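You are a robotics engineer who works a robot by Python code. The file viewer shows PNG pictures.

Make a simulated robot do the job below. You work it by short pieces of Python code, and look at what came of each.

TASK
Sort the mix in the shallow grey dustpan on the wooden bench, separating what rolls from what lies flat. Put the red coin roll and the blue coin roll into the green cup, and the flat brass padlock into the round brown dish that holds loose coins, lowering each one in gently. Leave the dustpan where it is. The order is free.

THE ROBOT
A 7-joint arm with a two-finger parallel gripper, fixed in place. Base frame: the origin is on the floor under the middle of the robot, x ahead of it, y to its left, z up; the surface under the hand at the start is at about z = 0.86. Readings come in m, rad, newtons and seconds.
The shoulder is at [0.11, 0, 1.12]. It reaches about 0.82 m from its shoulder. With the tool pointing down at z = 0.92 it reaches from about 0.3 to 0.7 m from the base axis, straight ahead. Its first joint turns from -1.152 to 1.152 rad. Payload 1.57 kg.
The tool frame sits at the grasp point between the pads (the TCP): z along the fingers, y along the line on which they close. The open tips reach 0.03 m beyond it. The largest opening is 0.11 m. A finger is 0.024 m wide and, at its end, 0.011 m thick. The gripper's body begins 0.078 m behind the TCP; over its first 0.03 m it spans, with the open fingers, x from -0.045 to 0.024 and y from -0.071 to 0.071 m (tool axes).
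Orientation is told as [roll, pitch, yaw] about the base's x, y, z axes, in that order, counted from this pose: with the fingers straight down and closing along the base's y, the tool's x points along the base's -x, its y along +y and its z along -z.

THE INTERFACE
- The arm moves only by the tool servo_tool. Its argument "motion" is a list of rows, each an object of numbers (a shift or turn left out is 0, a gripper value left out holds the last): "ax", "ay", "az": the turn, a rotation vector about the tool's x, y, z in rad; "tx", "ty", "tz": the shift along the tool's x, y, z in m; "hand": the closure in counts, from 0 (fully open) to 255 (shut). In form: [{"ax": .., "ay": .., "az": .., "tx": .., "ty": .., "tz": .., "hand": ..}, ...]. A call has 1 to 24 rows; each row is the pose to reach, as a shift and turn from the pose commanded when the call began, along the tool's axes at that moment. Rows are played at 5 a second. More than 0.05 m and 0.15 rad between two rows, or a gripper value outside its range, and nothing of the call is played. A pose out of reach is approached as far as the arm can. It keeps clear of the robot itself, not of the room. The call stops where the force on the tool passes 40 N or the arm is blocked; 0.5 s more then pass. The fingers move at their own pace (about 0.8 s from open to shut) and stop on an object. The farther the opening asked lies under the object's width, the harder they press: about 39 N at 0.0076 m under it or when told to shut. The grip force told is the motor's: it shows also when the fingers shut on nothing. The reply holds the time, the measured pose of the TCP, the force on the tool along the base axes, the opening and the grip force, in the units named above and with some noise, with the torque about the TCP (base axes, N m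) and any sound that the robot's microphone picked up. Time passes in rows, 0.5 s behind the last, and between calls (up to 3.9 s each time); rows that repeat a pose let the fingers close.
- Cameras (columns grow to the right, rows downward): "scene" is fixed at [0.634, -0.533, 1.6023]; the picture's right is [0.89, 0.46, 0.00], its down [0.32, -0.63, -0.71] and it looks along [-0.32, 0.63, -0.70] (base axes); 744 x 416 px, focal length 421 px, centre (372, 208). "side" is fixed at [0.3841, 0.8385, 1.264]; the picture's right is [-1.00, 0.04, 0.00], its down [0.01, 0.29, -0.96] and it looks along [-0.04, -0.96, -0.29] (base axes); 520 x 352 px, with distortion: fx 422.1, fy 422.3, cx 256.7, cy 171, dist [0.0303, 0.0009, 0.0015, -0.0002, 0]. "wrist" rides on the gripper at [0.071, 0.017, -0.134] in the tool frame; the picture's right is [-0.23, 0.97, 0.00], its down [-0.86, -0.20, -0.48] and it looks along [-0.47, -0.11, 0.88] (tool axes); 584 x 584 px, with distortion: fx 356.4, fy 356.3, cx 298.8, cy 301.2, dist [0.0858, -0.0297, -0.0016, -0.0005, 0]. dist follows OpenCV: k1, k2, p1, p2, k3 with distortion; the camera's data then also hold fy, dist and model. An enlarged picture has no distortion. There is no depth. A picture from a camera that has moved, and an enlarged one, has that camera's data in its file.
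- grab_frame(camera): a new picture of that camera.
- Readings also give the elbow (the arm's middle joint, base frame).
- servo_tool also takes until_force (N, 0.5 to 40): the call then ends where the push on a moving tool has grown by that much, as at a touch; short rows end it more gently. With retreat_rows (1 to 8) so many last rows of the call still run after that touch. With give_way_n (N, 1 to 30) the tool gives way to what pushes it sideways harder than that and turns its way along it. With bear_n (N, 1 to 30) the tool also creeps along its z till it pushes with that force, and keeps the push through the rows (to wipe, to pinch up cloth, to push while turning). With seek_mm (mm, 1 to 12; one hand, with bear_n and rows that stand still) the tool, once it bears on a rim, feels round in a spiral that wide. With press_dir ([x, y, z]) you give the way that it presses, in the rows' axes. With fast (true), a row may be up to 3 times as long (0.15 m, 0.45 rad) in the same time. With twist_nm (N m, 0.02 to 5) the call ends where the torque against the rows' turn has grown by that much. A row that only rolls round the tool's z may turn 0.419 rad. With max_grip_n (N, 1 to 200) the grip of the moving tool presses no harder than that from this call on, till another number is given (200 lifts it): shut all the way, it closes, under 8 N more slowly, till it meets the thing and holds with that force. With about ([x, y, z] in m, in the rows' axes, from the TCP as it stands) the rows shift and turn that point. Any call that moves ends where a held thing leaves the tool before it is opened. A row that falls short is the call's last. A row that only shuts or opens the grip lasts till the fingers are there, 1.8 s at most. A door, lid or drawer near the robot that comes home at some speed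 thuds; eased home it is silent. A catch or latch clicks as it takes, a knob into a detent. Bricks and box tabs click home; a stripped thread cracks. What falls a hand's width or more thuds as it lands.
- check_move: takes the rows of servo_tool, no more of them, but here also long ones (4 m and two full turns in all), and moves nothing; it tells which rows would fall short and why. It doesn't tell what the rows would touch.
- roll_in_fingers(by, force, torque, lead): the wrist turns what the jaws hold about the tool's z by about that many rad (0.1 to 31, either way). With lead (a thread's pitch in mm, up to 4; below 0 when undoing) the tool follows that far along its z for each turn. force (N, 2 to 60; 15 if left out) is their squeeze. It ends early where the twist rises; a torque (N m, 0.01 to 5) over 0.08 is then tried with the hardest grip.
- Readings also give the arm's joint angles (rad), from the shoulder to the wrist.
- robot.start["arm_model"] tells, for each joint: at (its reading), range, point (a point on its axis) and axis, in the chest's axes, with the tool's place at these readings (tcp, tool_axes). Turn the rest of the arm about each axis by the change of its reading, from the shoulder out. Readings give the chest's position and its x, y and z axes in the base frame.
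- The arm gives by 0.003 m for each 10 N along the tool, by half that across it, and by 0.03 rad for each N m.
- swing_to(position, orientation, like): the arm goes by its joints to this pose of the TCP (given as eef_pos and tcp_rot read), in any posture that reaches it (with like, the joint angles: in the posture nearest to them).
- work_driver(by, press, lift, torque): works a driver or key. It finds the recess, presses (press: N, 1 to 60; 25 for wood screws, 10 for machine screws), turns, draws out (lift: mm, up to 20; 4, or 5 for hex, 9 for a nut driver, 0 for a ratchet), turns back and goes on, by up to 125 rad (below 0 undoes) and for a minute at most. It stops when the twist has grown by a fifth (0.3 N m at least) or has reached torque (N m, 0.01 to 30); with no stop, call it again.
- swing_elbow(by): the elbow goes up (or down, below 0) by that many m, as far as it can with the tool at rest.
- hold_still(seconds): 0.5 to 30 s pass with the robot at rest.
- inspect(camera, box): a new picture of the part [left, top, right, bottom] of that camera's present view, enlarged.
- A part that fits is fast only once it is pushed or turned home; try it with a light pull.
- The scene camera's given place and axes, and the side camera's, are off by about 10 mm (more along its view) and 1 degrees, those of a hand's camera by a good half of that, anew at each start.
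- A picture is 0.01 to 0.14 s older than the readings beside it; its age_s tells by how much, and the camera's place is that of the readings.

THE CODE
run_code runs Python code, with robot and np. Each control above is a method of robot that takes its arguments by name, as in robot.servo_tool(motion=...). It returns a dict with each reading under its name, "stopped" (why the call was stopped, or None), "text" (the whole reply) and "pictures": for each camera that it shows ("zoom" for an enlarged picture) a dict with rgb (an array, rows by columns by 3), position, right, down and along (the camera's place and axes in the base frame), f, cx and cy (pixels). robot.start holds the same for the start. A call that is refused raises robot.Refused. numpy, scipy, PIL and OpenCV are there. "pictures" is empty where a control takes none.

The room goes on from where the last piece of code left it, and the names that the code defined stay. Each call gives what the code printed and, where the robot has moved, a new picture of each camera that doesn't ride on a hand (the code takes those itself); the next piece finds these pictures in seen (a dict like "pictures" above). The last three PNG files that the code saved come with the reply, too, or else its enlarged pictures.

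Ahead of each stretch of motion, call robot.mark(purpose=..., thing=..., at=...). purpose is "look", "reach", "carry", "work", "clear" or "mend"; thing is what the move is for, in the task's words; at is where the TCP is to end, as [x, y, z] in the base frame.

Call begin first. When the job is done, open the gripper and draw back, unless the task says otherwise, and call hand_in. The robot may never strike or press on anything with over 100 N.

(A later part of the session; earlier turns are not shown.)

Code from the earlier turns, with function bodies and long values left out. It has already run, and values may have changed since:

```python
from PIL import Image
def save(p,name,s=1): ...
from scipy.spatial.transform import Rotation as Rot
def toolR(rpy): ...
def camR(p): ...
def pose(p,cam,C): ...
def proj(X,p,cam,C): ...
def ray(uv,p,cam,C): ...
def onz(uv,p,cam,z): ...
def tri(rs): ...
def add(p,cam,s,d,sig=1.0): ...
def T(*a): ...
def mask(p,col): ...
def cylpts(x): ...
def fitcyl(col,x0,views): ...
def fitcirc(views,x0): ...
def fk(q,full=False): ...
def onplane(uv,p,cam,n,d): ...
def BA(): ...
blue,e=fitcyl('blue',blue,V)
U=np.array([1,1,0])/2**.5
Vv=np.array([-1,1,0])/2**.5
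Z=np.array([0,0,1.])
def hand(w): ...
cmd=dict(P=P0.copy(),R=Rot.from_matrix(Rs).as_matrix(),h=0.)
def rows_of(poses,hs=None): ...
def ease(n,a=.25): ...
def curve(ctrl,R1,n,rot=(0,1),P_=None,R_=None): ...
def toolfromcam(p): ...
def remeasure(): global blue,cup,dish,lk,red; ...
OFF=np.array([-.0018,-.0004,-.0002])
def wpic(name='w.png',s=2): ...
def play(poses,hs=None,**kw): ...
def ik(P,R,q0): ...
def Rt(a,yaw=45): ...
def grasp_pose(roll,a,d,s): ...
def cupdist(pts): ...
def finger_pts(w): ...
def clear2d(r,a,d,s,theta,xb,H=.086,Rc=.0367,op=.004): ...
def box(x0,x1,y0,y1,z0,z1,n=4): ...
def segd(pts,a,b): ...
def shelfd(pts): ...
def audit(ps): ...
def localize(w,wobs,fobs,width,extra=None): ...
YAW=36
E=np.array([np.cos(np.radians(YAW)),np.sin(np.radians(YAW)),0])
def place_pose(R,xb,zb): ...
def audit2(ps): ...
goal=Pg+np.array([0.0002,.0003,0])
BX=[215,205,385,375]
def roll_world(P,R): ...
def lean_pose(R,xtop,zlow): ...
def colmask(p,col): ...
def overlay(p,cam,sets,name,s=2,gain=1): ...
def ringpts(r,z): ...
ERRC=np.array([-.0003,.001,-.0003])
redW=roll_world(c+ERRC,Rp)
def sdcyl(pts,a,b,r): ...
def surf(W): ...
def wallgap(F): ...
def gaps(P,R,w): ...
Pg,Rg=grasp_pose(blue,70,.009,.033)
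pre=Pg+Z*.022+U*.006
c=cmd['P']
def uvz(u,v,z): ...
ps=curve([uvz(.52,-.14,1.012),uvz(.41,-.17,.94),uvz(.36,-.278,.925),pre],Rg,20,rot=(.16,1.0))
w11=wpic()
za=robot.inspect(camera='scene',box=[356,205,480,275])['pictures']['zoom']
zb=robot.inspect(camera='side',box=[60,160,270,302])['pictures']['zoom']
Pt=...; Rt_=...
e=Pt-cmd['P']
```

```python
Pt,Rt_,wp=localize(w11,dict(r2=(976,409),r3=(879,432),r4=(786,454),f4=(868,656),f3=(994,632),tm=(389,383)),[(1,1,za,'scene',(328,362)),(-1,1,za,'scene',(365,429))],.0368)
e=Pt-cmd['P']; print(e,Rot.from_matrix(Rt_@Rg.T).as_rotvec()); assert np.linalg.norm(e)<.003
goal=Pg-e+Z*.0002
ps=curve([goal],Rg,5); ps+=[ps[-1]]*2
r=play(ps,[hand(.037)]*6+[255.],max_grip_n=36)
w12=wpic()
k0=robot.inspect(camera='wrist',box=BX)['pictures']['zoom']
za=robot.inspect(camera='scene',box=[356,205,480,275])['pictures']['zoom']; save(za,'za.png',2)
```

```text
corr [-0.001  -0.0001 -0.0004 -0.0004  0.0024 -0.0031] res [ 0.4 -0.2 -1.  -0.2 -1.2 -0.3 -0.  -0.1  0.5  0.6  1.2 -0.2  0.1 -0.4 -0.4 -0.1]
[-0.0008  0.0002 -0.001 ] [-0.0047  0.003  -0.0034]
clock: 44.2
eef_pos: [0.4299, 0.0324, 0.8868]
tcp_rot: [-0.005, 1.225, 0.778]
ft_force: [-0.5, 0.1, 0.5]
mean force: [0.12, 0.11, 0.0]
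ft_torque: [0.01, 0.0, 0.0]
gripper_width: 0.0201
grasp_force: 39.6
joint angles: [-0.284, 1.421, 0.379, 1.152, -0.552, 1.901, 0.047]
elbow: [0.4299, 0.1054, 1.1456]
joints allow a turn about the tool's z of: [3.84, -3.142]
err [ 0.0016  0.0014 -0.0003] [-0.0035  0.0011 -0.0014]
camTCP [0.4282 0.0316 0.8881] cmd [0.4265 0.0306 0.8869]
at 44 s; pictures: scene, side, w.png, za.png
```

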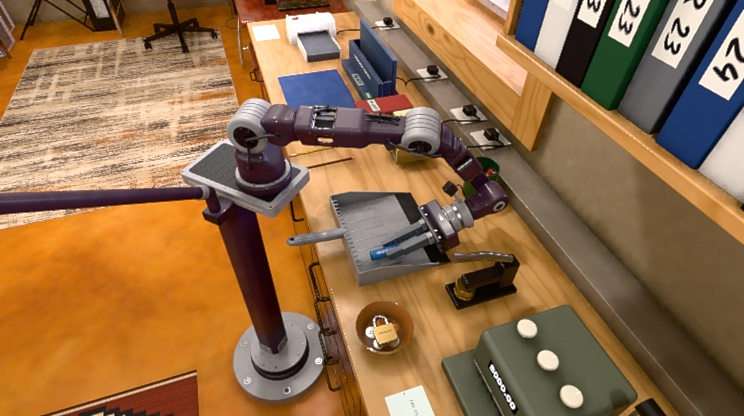

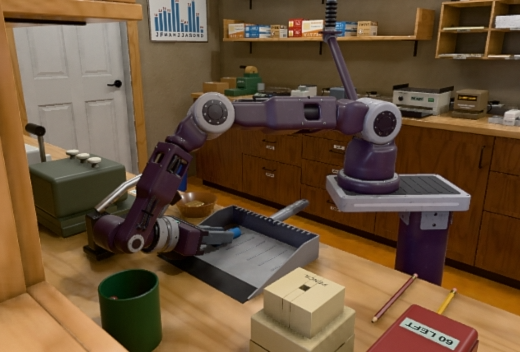

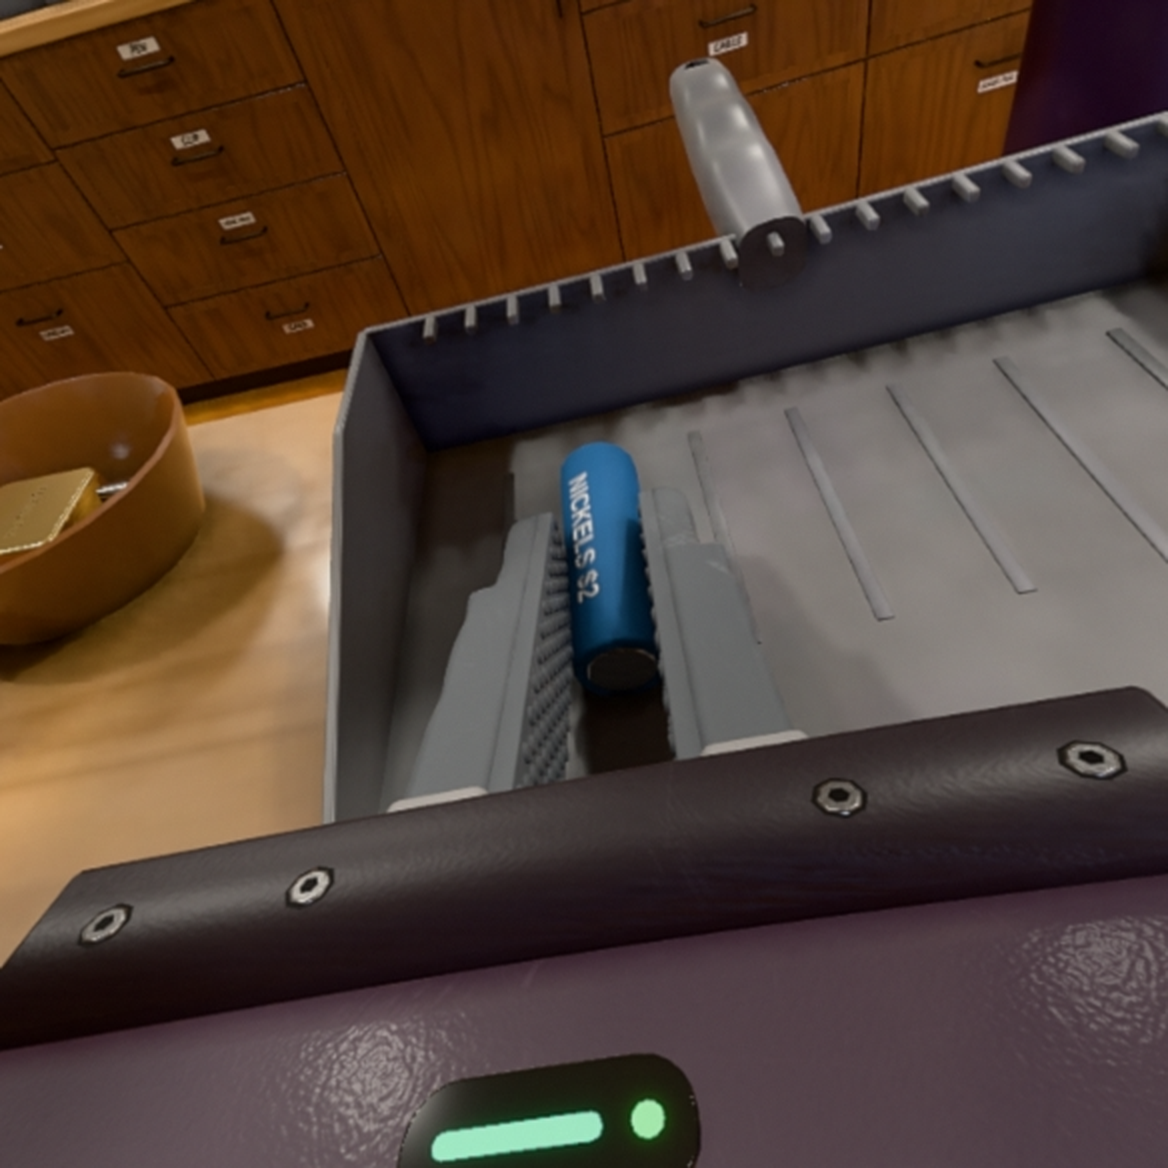

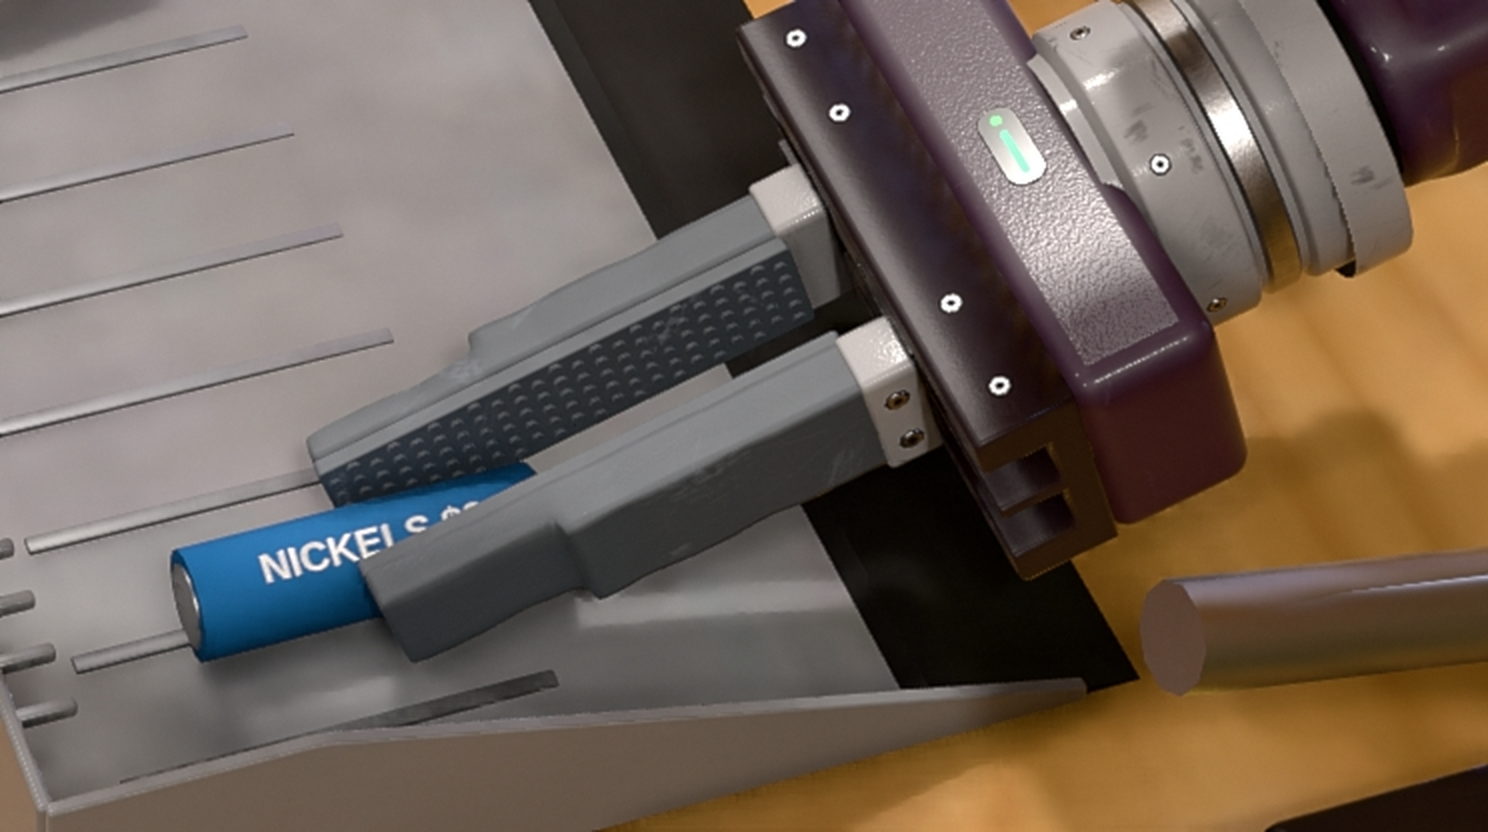

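```python
Pt,Rt_,wp=localize(w12,dict(r2=(1000,358),r3=(894,385),r4=(791,409),r5=(694,432),f4=(885,618),f3=(1027,592),tm=(359,331)),[(1,1,za,'scene',(319,476))],.020)
inh=dict(c=Rt_.T@(blue[:3]-Pt),a=Rt_.T@U,r=.0107); inh['c'][1]=0; inh['a'][1]=0; print(Pt-Pg,inh)
robot.mark(purpose='carry',thing='blue coin roll',at=[float(cup[0]-.007),float(cup[1]-.006),.927])
r=play(curve([cmd['P']+Z*.010],Rg,3))
k1=robot.inspect(camera='wrist',box=BX)['pictures']['zoom']
Image.fromarray(np.hstack([k0['rgb'],k1['rgb']])).save('k.png')
print(mask(k0,'blue').min(0),mask(k1,'blue').min(0))
za=robot.inspect(camera='scene',box=[356,205,480,275])['pictures']['zoom']; save(za,'za.png',2)
```

```text
corr [-0.0016 -0.0005 -0.0018 -0.0016  0.0006 -0.0027] res [ 0.3 -0.  -1.4 -0.5 -0.3  0.  -0.6  0.   0.2  0.6  0.3 -0.   2.5 -0.5 -0.2 -0.6]
[0.0009 0.0004 0.0006] {'c': array([-0.0034,  0.    ,  0.0291]), 'a': array([-0.336 ,  0.    , -0.9418]), 'r': 0.0107}
clock: 45.3
eef_pos: [0.4286, 0.0318, 0.8969]
tcp_rot: [-0.005, 1.222, 0.779]
ft_force: [-0.3, -0.1, -2.6]
ft_torque: [0.02, -0.05, 0.06]
gripper_width: 0.0201
grasp_force: 39.5
joint angles: [-0.283, 1.393, 0.377, 1.178, -0.545, 1.902, 0.049]
elbow: [0.4293, 0.1021, 1.1568]
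joints allow a turn about the tool's z of: [3.84, -3.142]
err [ 0.0003  0.0008 -0.0002] [-0.0014 -0.001  -0.0004]
[224.  55.] [224.  54.]
at 45 s; pictures: scene, side, k.png, za.png
```

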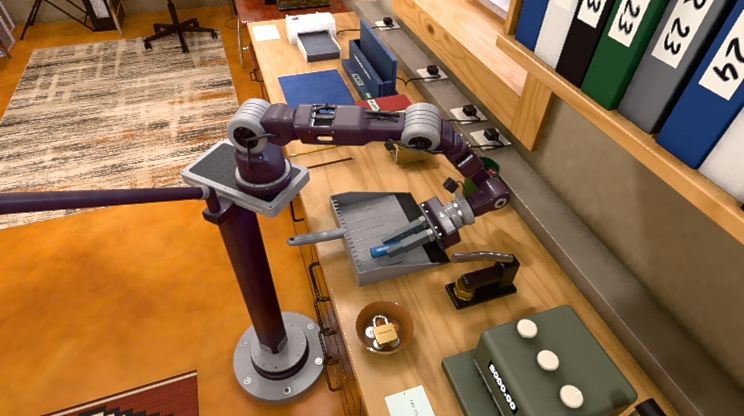

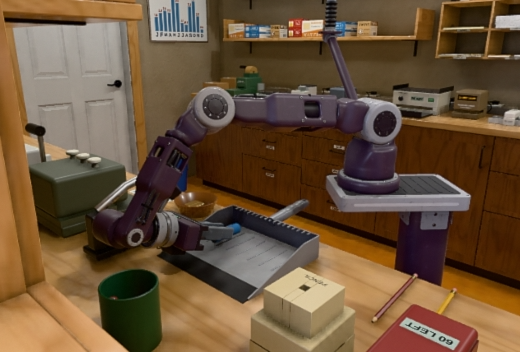

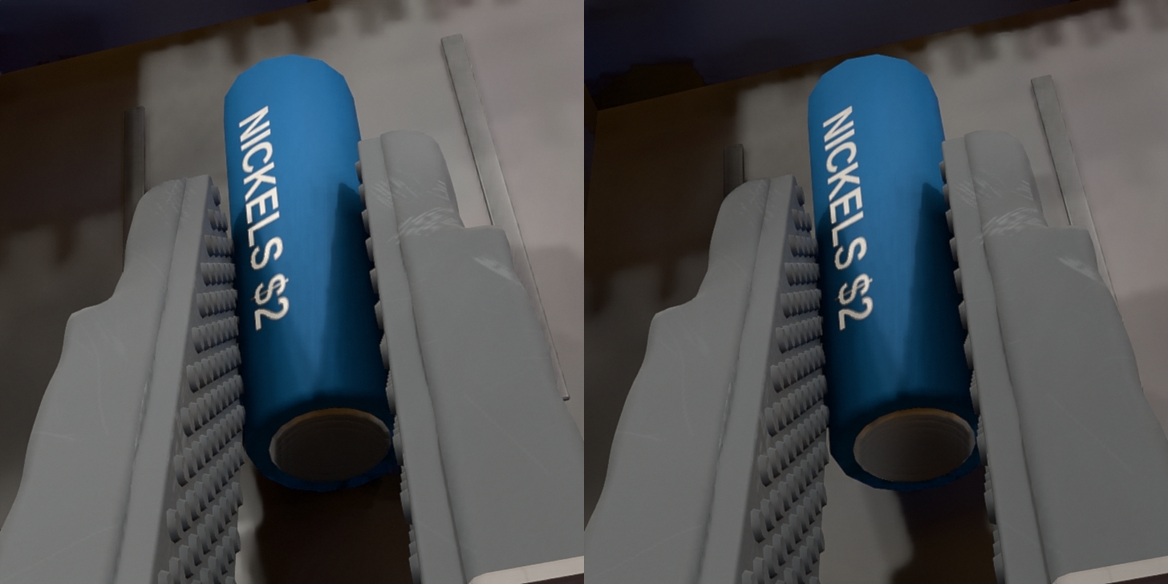

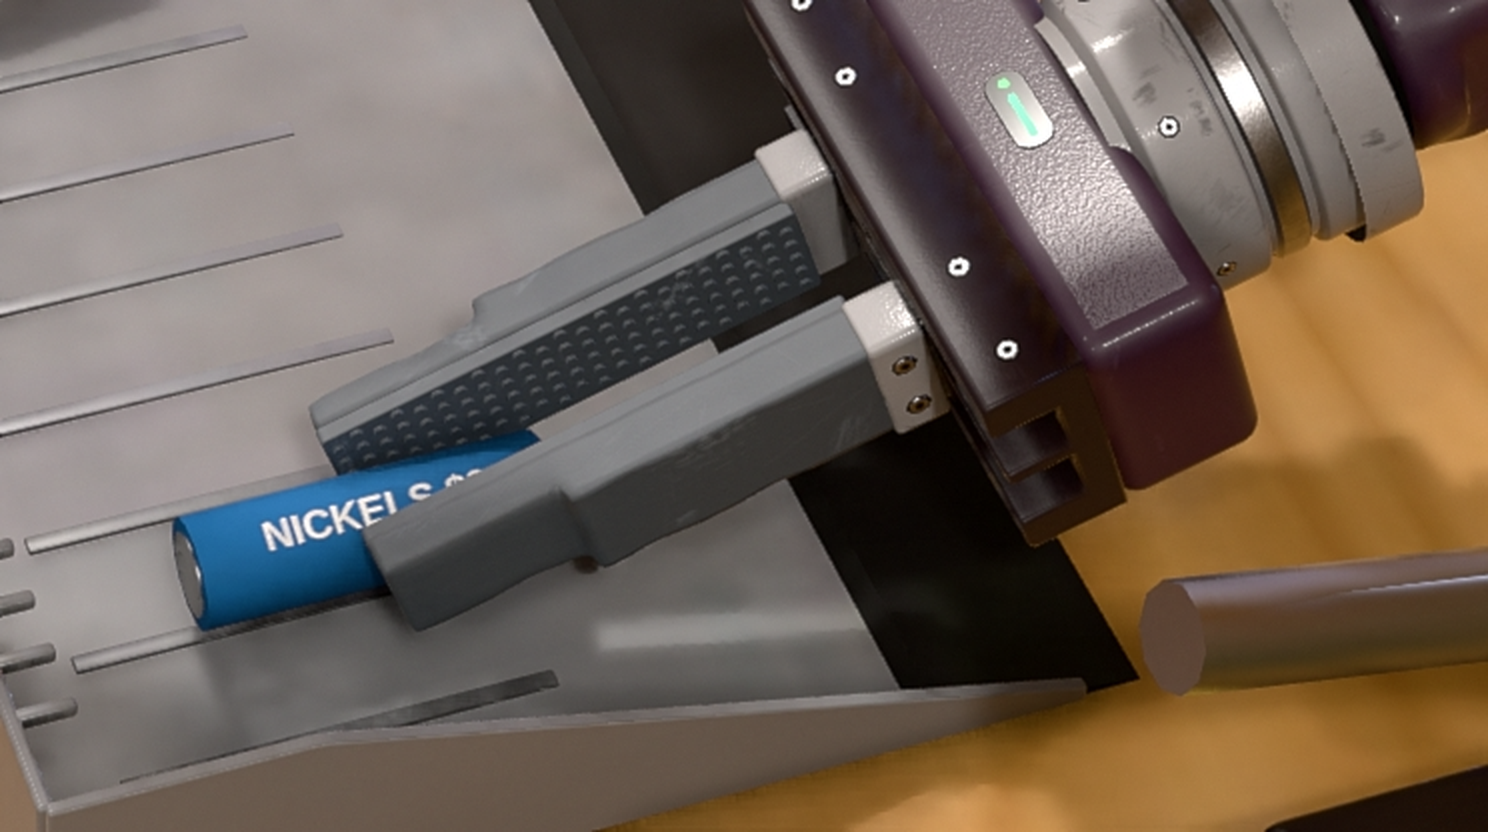

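```python
k2=robot.inspect(camera='wrist',box=BX)['pictures']['zoom']; print(mask(k2,'blue').min(0))
Rp=Rt(2.3,YAW); xs=np.arange(.005,.025,.0002); xf=[x for x in xs if gaps(lean_pose(Rp,x,.863),Rp,.02)[0]>.0006][-1]
fin=lean_pose(Rp,xf,.863); print(xf,fin,gaps(fin,Rp,.02),gaps(fin,Rp,.0245))
for z in (.955,.94,.92,.90,.89,.88,.87,.863):
    print(z,[gaps(lean_pose(Rp,xf+dx,z),Rp,.02) for dx in (0,.002,.004,.008)])
Rh=Rt(-4,YAW); hov=lean_pose(Rh,xf+.002,cup[2]+.005); print(hov)
c=cmd['P']
ps=curve([c+Z*.04+Vv*.01,uvz(.40,-.15,.955),uvz(.51,-.125,1.04),hov+Z*.012,hov],Rh,23,rot=(.02,.8))
audit(ps); o=audit2(ps)
```

```text
[224.  54.]
0.014599999999999985 [0.5234 0.3087 0.9284] [0.0007 0.0055 0.0028] [0.0007 0.0055 0.0011]
0.955 [array([0.0359, 1.    , 1.    ]), array([0.0342, 1.    , 1.    ]), array([0.0326, 1.    , 1.    ]), array([0.0296, 1.    , 1.    ])]
0.94 [array([0.0294, 0.0055, 1.    ]), array([0.0276, 0.0075, 1.    ]), array([0.0257, 0.0095, 1.    ]), array([0.022 , 0.0135, 1.    ])]
0.92 [array([0.022 , 0.0055, 1.    ]), array([0.0201, 0.0075, 1.    ]), array([0.0183, 0.0095, 1.    ]), array([0.0145, 0.0135, 1.    ])]
0.9 [array([0.0145, 0.0055, 0.005 ]), array([0.0126, 0.0075, 0.0065]), array([0.0108, 0.0095, 0.0079]), array([0.0071, 0.0135, 0.0105])]
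0.89 [array([0.0108, 0.0055, 0.005 ]), array([0.0089, 0.0075, 0.0065]), array([0.0071, 0.0095, 0.0079]), array([0.0033, 0.0135, 0.0105])]
0.88 [array([0.007 , 0.0055, 0.005 ]), array([0.0052, 0.0075, 0.0065]), array([0.0033, 0.0095, 0.0079]), array([-0.0004,  0.0135,  0.0105])]
0.87 [array([0.0033, 0.0055, 0.0028]), array([0.0014, 0.0075, 0.0041]), array([-0.0004,  0.0095,  0.0053]), array([-0.0041,  0.0135,  0.0074])]
0.863 [array([0.0007, 0.0055, 0.0028]), array([-0.0012,  0.0075,  0.0041]), array([-0.003 ,  0.0095,  0.0053]), array([-0.0067,  0.0135,  0.0074])]
[0.525  0.3099 1.0188]
[0.4261 0.031  0.899 ] step 0.002 0.000 e 0.00 q4 1.20 q5 -0.54 q6 1.89 press 0.079 cup 0.039 wall 0.026 shelf(body) 0.243 shelf(arm axis) 0.177 minz 0.877
[0.4251 0.0324 0.9039] step 0.005 0.000 e 0.00 q4 1.21 q5 -0.53 q6 1.89 press 0.080 cup 0.038 wall 0.028 shelf(body) 0.238 shelf(arm axis) 0.174 minz 0.882
[0.4231 0.0365 0.9126] step 0.010 0.041 e 0.00 q4 1.27 q5 -0.52 q6 1.86 press 0.083 cup 0.044 wall 0.032 shelf(body) 0.226 shelf(arm axis) 0.163 minz 0.890
[0.4196 0.046  0.9237] step 0.015 0.065 e 0.00 q4 1.33 q5 -0.49 q6 1.80 press 0.092 cup 0.059 wall 0.042 shelf(body) 0.210 shelf(arm axis) 0.150 minz 0.900
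[0.415  0.0618 0.9339] step 0.019 0.083 e 0.00 q4 1.40 q5 -0.46 q6 1.74 press 0.105 cup 0.078 wall 0.058 shelf(body) 0.194 shelf(arm axis) 0.135 minz 0.908
[0.41   0.0817 0.941 ] step 0.022 0.093 e 0.00 q4 1.46 q5 -0.43 q6 1.66 press 0.122 cup 0.094 wall 0.077 shelf(body) 0.176 shelf(arm axis) 0.123 minz 0.913
[0.4052 0.1026 0.9453] step 0.022 0.094 e 0.00 q4 1.51 q5 -0.40 q6 1.58 press 0.140 cup 0.097 wall 0.086 shelf(body) 0.154 shelf(arm axis) 0.113 minz 0.916
[0.4011 0.1239 0.9487] step 0.022 0.094 e 0.00 q4 1.55 q5 -0.38 q6 1.50 press 0.158 cup 0.094 wall 0.072 shelf(body) 0.135 shelf(arm axis) 0.106 minz 0.918
[0.3991 0.1451 0.9538] step 0.022 0.094 e 0.00 q4 1.59 q5 -0.36 q6 1.42 press 0.176 cup 0.095 wall 0.065 shelf(body) 0.116 shelf(arm axis) 0.103 minz 0.922
[0.3996 0.1658 0.961 ] step 0.022 0.094 e 0.00 q4 1.61 q5 -0.35 q6 1.35 press 0.192 cup 0.094 wall 0.065 shelf(body) 0.096 shelf(arm axis) 0.100 minz 0.928
[0.4028 0.1855 0.9702] step 0.022 0.094 e 0.00 q4 1.63 q5 -0.34 q6 1.29 press 0.208 cup 0.097 wall 0.073 shelf(body) 0.079 shelf(arm axis) 0.099 minz 0.937
[0.4084 0.2036 0.9812] step 0.022 0.094 e 0.00 q4 1.64 q5 -0.34 q6 1.23 press 0.222 cup 0.104 wall 0.088 shelf(body) 0.064 shelf(arm axis) 0.099 minz 0.948
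[0.4162 0.2199 0.9936] step 0.022 0.094 e 0.00 q4 1.64 q5 -0.34 q6 1.17 press 0.235 cup 0.106 wall 0.105 shelf(body) 0.055 shelf(arm axis) 0.099 minz 0.961
[0.4258 0.2349 1.0065] step 0.022 0.094 e 0.00 q4 1.65 q5 -0.35 q6 1.12 press 0.246 cup 0.091 wall 0.121 shelf(body) 0.048 shelf(arm axis) 0.100 minz 0.974
[0.437  0.2497 1.0181] step 0.022 0.094 e 0.00 q4 1.65 q5 -0.36 q6 1.05 press 0.257 cup 0.076 wall 0.137 shelf(body) 0.048 shelf(arm axis) 0.101 minz 0.987
[0.4502 0.2642 1.0278] step 0.022 0.094 e 0.00 q4 1.65 q5 -0.38 q6 0.98 press 0.264 cup 0.066 wall 0.154 shelf(body) 0.049 shelf(arm axis) 0.102 minz 0.998
[0.466  0.278  1.0342] step 0.022 0.075 e 0.00 q4 1.62 q5 -0.40 q6 0.94 press 0.266 cup 0.060 wall 0.170 shelf(body) 0.048 shelf(arm axis) 0.101 minz 1.003
[0.4842 0.2896 1.0357] step 0.022 0.000 e 0.00 q4 1.50 q5 -0.41 q6 1.00 press 0.264 cup 0.058 wall 0.183 shelf(body) 0.043 shelf(arm axis) 0.096 minz 1.005
[0.5013 0.2982 1.0332] step 0.019 0.000 e 0.00 q4 1.40 q5 -0.43 q6 1.05 press 0.261 cup 0.054 wall 0.193 shelf(body) 0.038 shelf(arm axis) 0.090 minz 1.002
[0.5143 0.3046 1.0295] step 0.015 0.000 e 0.00 q4 1.32 q5 -0.45 q6 1.09 press 0.259 cup 0.050 wall 0.201 shelf(body) 0.034 shelf(arm axis) 0.086 minz 0.999
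[0.522  0.3084 1.025 ] step 0.010 0.000 e 0.00 q4 1.27 q5 -0.46 q6 1.10 press 0.258 cup 0.045 wall 0.204 shelf(body) 0.031 shelf(arm axis) 0.084 minz 0.994
[0.5247 0.3097 1.021 ] step 0.005 0.000 e 0.00 q4 1.26 q5 -0.46 q6 1.10 press 0.256 cup 0.041 wall 0.204 shelf(body) 0.031 shelf(arm axis) 0.083 minz 0.990
[0.525  0.3099 1.0188] step 0.002 0.000 e 0.00 q4 1.26 q5 -0.46 q6 1.10 press 0.255 cup 0.039 wall 0.202 shelf(body) 0.031 shelf(arm axis) 0.083 minz 0.988
every row is in reach
{'step': 0.022, 'turn': 0.094, 'ikerr': 0.0, 'press': 0.079, 'cup': 0.038, 'wall': 0.026, 'shelfB': 0.031, 'shelfArm': 0.083, 'minz': 0.877, 'rollz': 0.886, 'rollcup': 0.008, 'sharpener': 0.149}
every row is in reach
at 45 s; pictures: scene, side, 119_zoom.png
```

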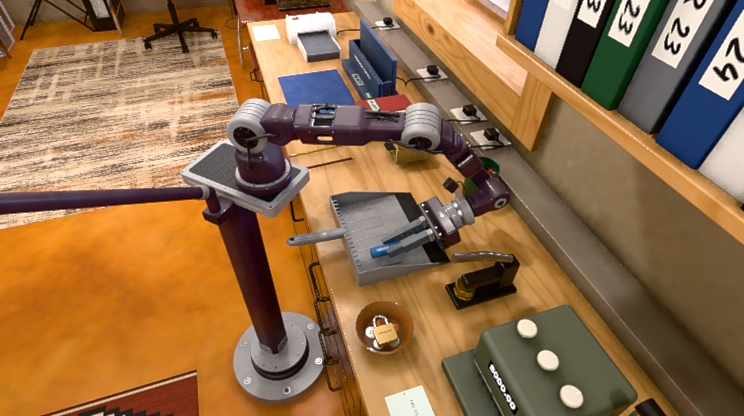

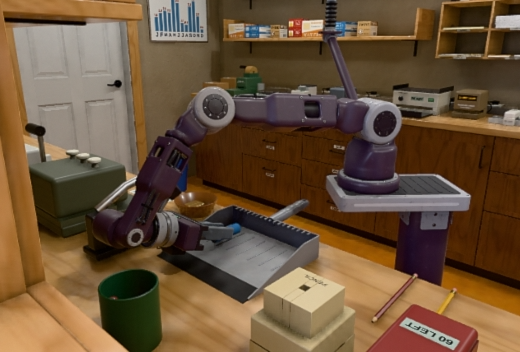

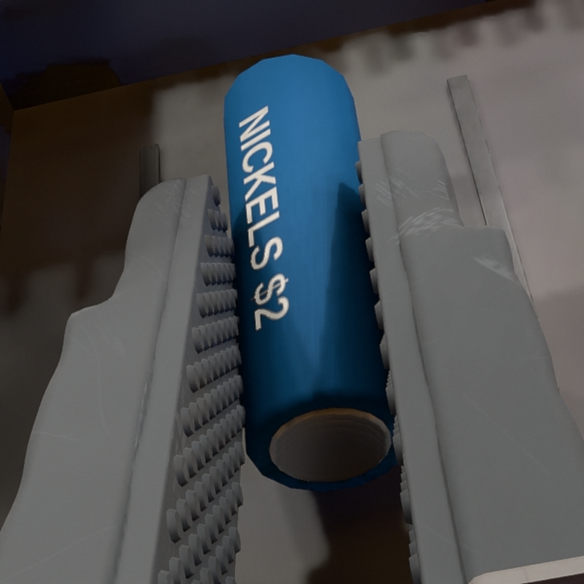

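```python
r=play(ps)
w13=robot.grab_frame(camera='wrist')['pictures']['wrist']; print(toolfromcam(w13)[0]-cmd['P'])
W=roll_world(cmd['P']+ERRC,cmd['R']); F=np.array([[sx*.0117,sy*.011,.0295] for sx in (1,-1) for sy in (1,-1)])@cmd['R'].T+cmd['P']+ERRC
sets=[(W,(255,255,0)),(ringpts(.037,cup[2]),(0,255,255)),(redW,(255,255,255)),(F,(255,0,0))]
zw=robot.inspect(camera='wrist',box=[185,135,405,355])['pictures']['zoom']; overlay(zw,'wrist',sets,'o1.png',gain=1.8)
za=robot.inspect(camera='scene',box=[420,125,544,195])['pictures']['zoom']; overlay(za,'scene',sets,'o2.png',gain=1.5)
zb=robot.inspect(camera='side',box=[60,220,200,315])['pictures']['zoom']; overlay(zb,'side',sets,'o3.png',gain=1.8)
```

```text
clock: 50.4
eef_pos: [0.5269, 0.3115, 1.0198]
tcp_rot: [0.004, -0.067, 0.63]
ft_force: [0.4, 0.2, -2.0]
ft_torque: [-0.05, 0.01, 0.01]
gripper_width: 0.0201
grasp_force: 38.9
joint angles: [-0.466, 0.843, 0.532, 1.236, -0.45, 1.108, 0.396]
elbow: [0.342, 0.1354, 1.3243]
joints allow a turn about the tool's z of: [3.142, -3.84]
err [0.0001 0.0012 0.0008] [0.0016 0.0046 0.002 ]
[ 0.0013  0.0008 -0.0004]
at 50 s; pictures: scene, side, o1.png, o2.png, o3.png
```

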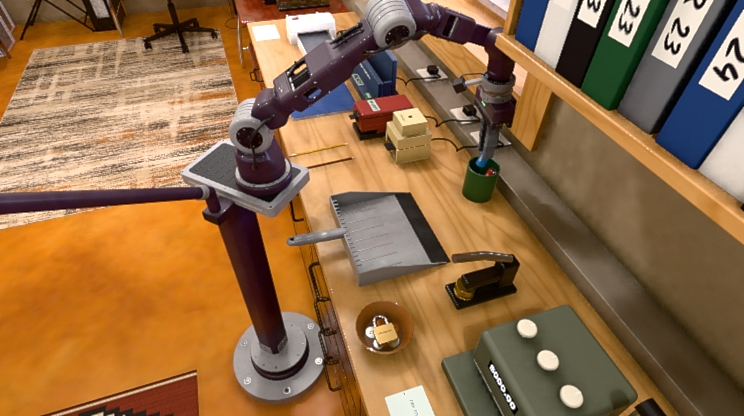

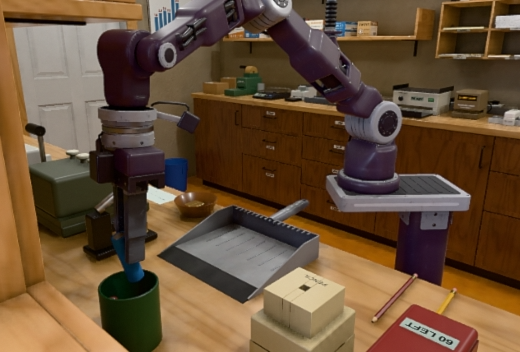

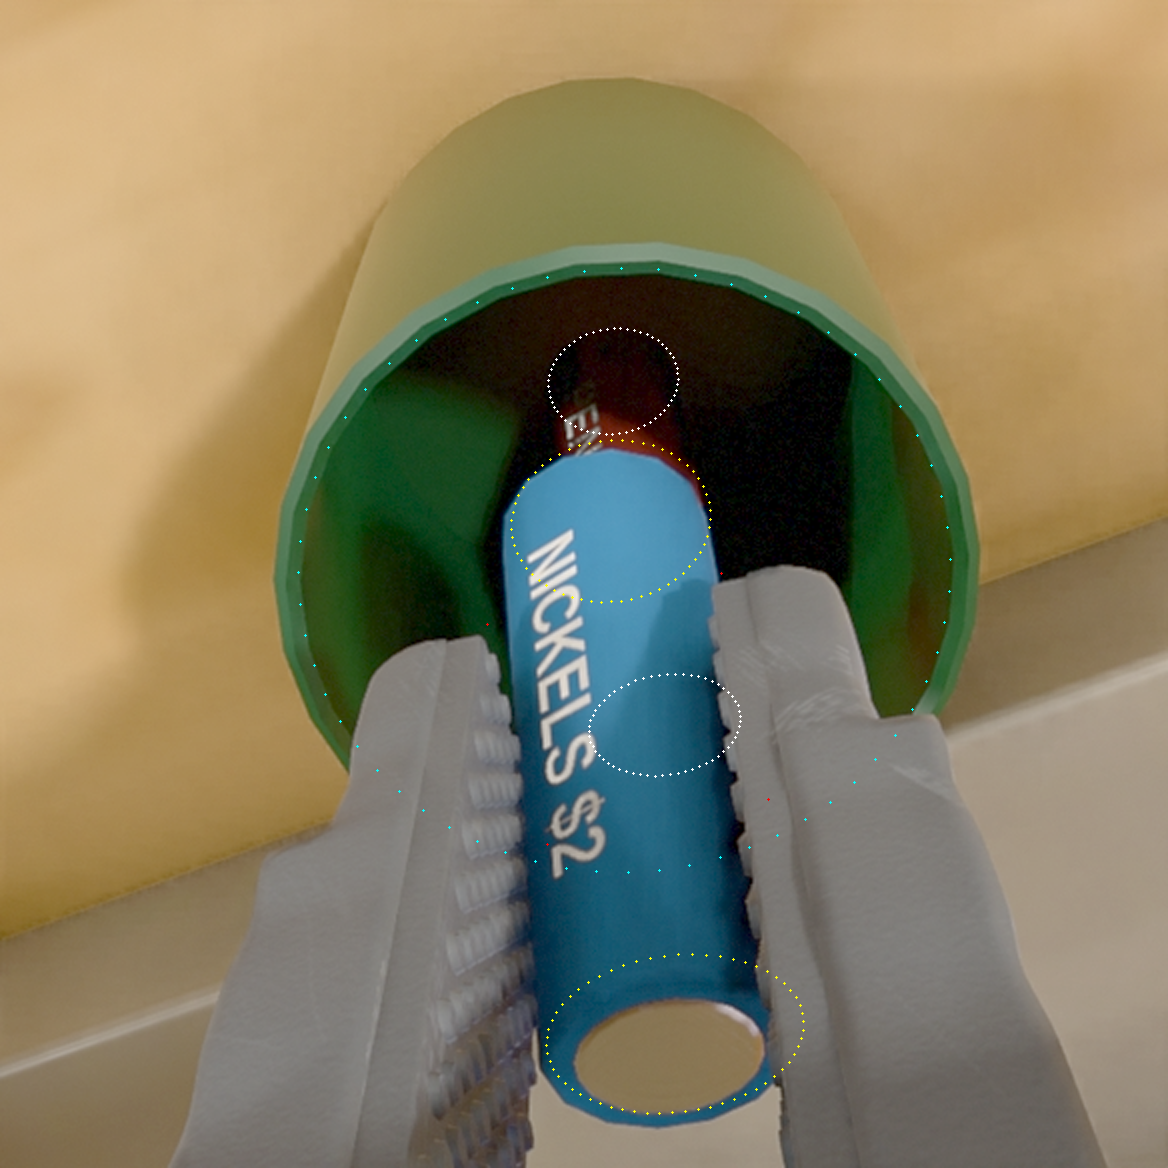

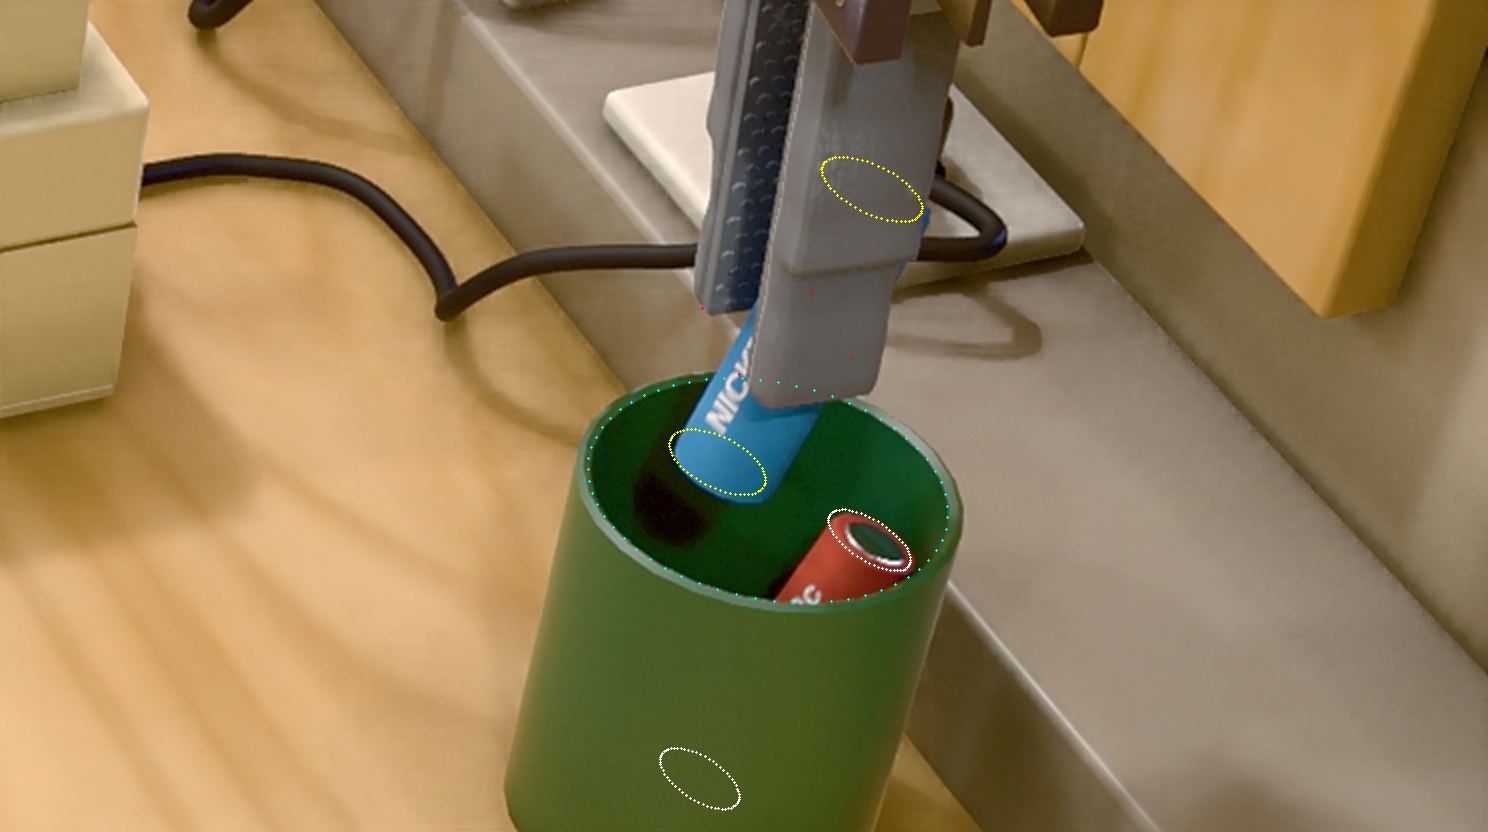

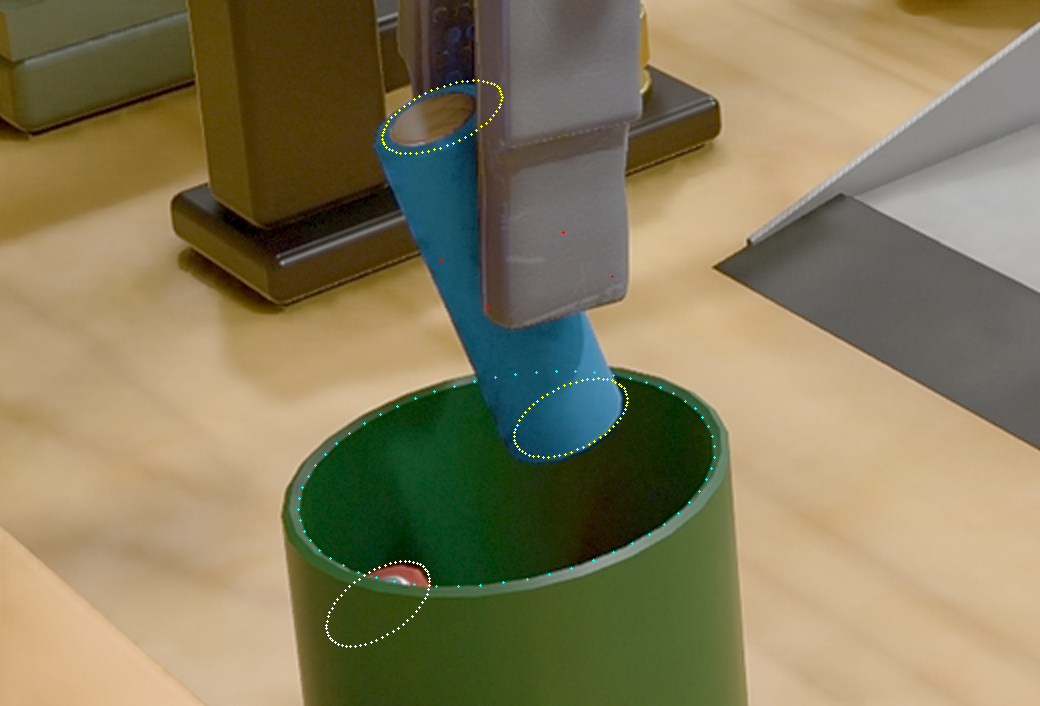

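```python
ERRC=np.array([.001,.001,-.0009])
mid=lean_pose(Rp,xf+.006,.895)-ERRC; low=lean_pose(Rp,xf+.002,.873)-ERRC; fin=lean_pose(Rp,xf,.863)-ERRC
ps=curve([mid,low],Rp,11,rot=(.05,.65))
G=np.array([gaps(P+ERRC,R,.02) for P,R in ps]); print(G.min(0)); o=audit2(ps); assert G.min()>.002 and o['ok']
r=play(ps)
if not r['stopped'] and np.linalg.norm(np.array(r['ft_force'])-[0,0,-2])<2.5:
    dz=np.cumsum([.002,.002,.0015,.001,.001]+[.0007]*9); d_xy=(fin-low)*[1,1,0]
    r=play([(low+d_xy*min(1,d_/.008)-Z*d_,Rp) for i,d_ in enumerate(dz)],until_force=2.5)
print(cmd['P'],fin)
zw=robot.inspect(camera='wrist',box=[160,190,450,480])['pictures']['zoom']; overlay(zw,'wrist',[],'o1.png',gain=1.8)
sets=[(roll_world(cmd['P']+ERRC,cmd['R']),(255,255,0)),(ringpts(.037,cup[2]),(0,255,255)),(redW,(255,255,255))]
za=robot.inspect(camera='scene',box=[420,135,544,205])['pictures']['zoom']; overlay(za,'scene',sets,'o2.png',gain=1.8)
zb=robot.inspect(camera='side',box=[70,240,190,322])['pictures']['zoom']; overlay(zb,'side',sets,'o3.png',gain=1.8)
```

```text
[0.0026 0.0075 0.0041]
{'step': 0.009, 'turn': 0.022, 'ikerr': 0.0, 'press': 0.225, 'cup': 0.0, 'wall': 0.16, 'shelfB': 0.032, 'shelfArm': 0.084, 'minz': 0.909, 'rollz': 0.878, 'rollcup': 0.0, 'sharpener': 0.168}
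every row is in reach
clock: 52.9
eef_pos: [0.5268, 0.31, 0.9395]
tcp_rot: [-0.001, 0.039, 0.628]
ft_force: [0.0, 0.3, -1.8]
ft_torque: [-0.01, 0.04, 0.01]
gripper_width: 0.0201
grasp_force: 39.1
joint angles: [-0.496, 1.023, 0.501, 1.171, -0.471, 1.098, 0.391]
elbow: [0.3682, 0.1548, 1.2744]
joints allow a turn about the tool's z of: [3.142, -3.84]
err [0.001  0.0007 0.    ] [-0.0001 -0.0015 -0.0003]
clock: 55.6
eef_pos: [0.5234, 0.3083, 0.9303]
tcp_rot: [-0.001, 0.039, 0.628]
ft_force: [-0.9, 0.7, -1.9]
ft_torque: [-0.03, -0.01, 0.0]
gripper_width: 0.0201
grasp_force: 39.1
joint angles: [-0.497, 1.03, 0.49, 1.199, -0.473, 1.063, 0.398]
elbow: [0.3681, 0.1564, 1.2736]
joints allow a turn about the tool's z of: [3.142, -3.84]
stopped in row 11: the force on the tool changed by as much as was asked; the commanded pose now lies on the row's line, as far along as the tool got
err [-0.0008  0.0002 -0.    ] [-0.0001 -0.0015 -0.0003]
[0.5224 0.3077 0.9301] [0.5224 0.3077 0.9293]
at 56 s; pictures: scene, side, o1.png, o2.png, o3.png
```

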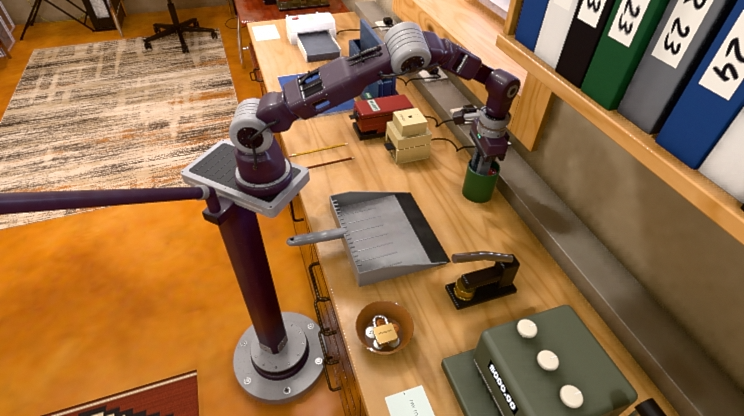

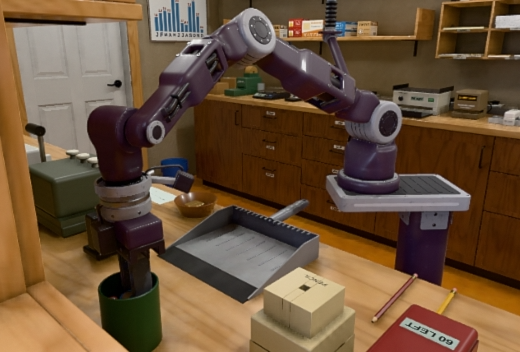

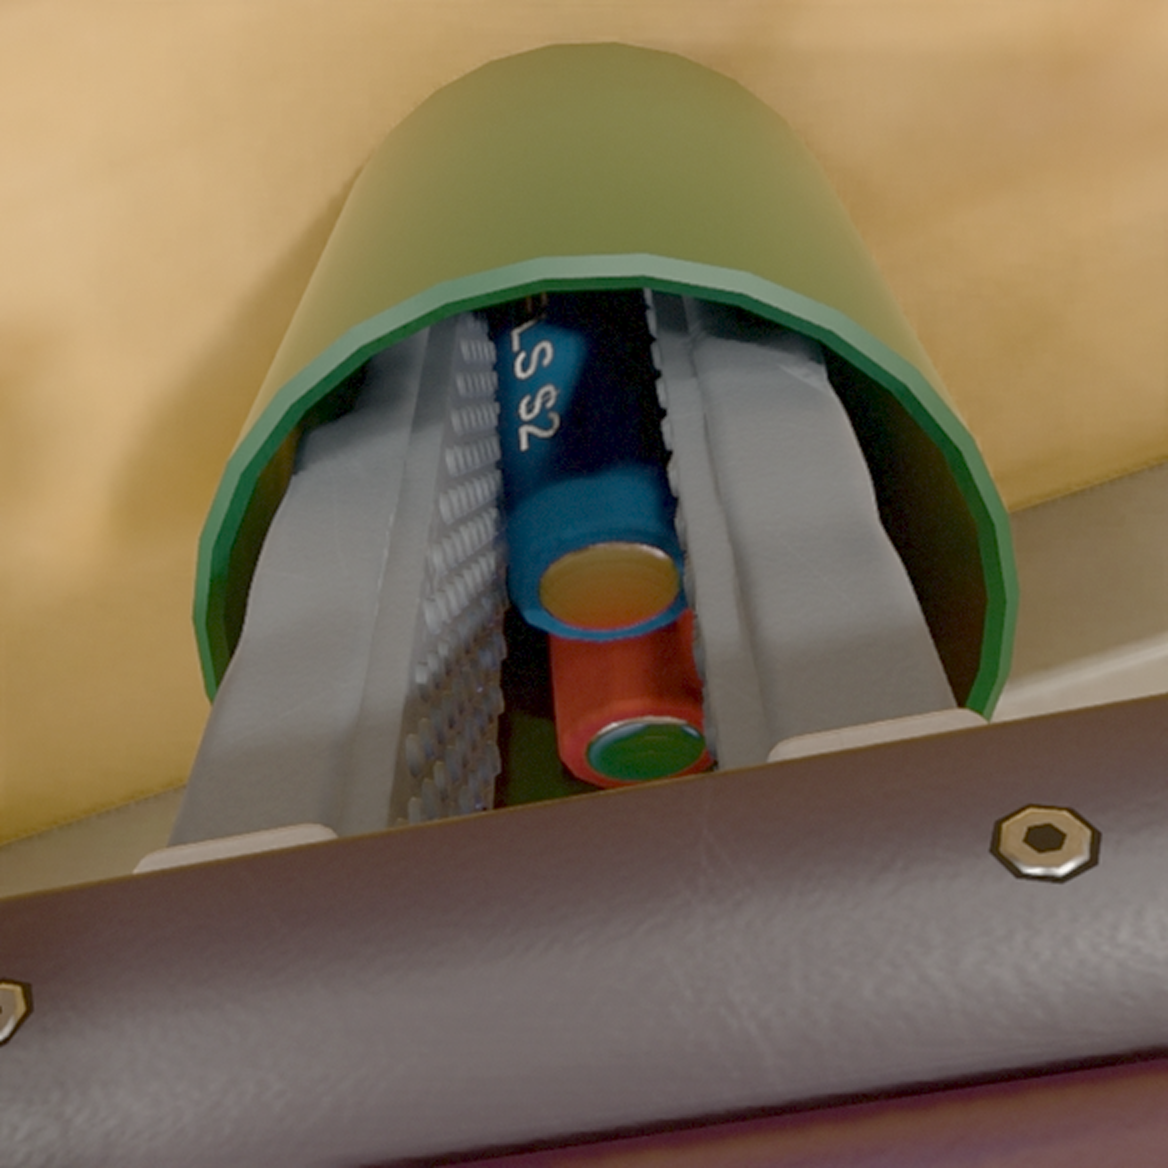

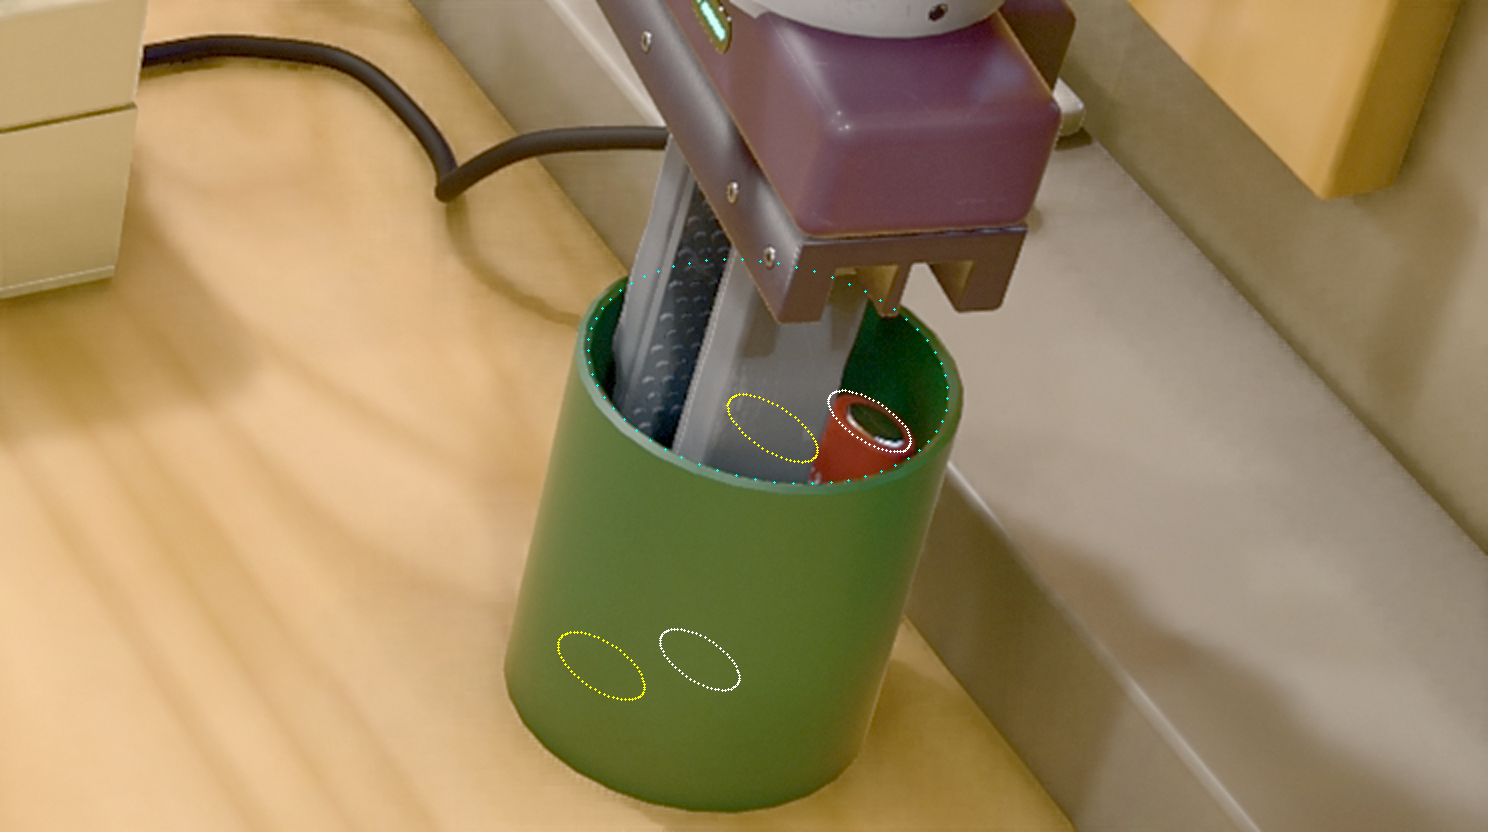

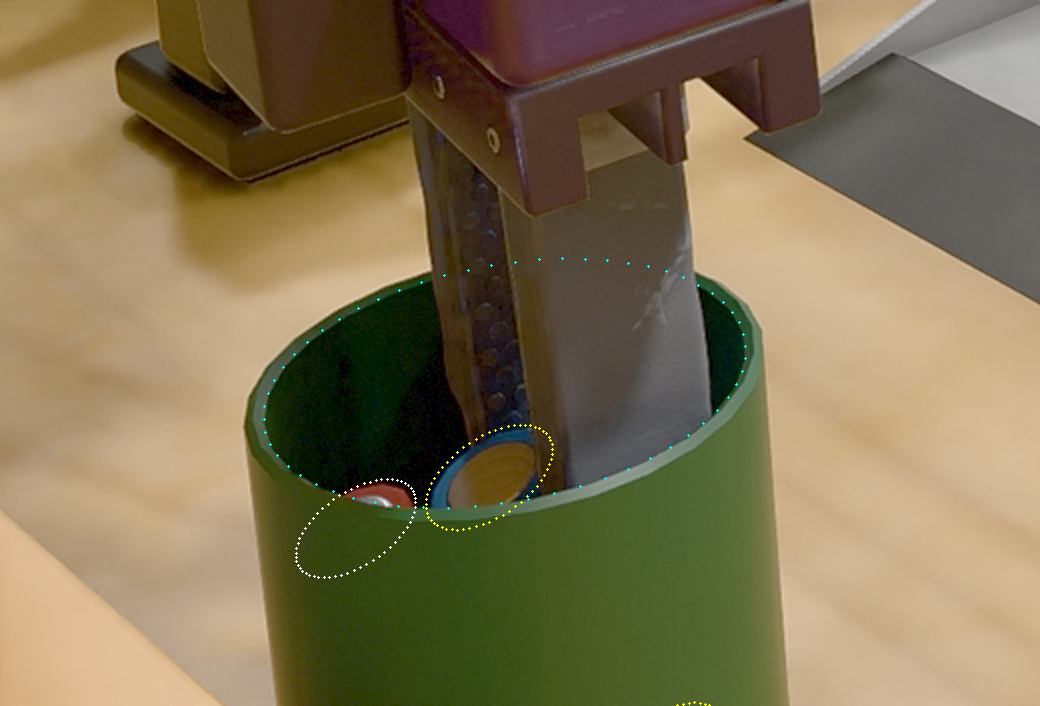

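```python
c=cmd['P'].copy(); blueW=roll_world(c+ERRC,Rp); up=c+Z*.068+E*.005
robot.mark(purpose='clear',thing='blue coin roll',at=[float(x) for x in up-OFF])
ps=[(c,Rp)]+curve([c+Z*.012+E*.005,up],Rp,9); o=audit2(ps); assert o['ok'] and o['shelfB']>.025
r=play(ps,[hand(.0245)]*10)
sets=[(blueW,(255,255,0)),(ringpts(.037,cup[2]),(0,255,255)),(redW,(255,255,255))]
zw=robot.inspect(camera='wrist',box=[185,160,415,390])['pictures']['zoom']; overlay(zw,'wrist',sets,'o1.png',gain=1.8)
za=robot.inspect(camera='scene',box=[420,135,544,205])['pictures']['zoom']; overlay(za,'scene',sets,'o2.png',gain=1.8)
```

```text
{'step': 0.01, 'turn': 0.0, 'ikerr': 0.0, 'press': 0.222, 'cup': 0.0, 'wall': 0.155, 'shelfB': 0.036, 'shelfArm': 0.086, 'minz': 0.9, 'rollz': 0.869, 'rollcup': 0.0, 'sharpener': 0.166}
every row is in reach
clock: 62.7
eef_pos: [0.5285, 0.3113, 0.9981]
tcp_rot: [-0.001, 0.039, 0.628]
ft_force: [0.1, 0.0, 0.3]
ft_torque: [-0.03, 0.01, -0.02]
gripper_width: 0.025
grasp_force: 0.1
joint angles: [-0.501, 0.958, 0.531, 1.065, -0.44, 1.26, 0.356]
elbow: [0.3576, 0.147, 1.2967]
joints allow a turn about the tool's z of: [2.967, -3.665]
err [ 0.0003  0.0003 -0.0002] [-0.0001 -0.0015 -0.0003]
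at 63 s; pictures: scene, side, o1.png, o2.png
```

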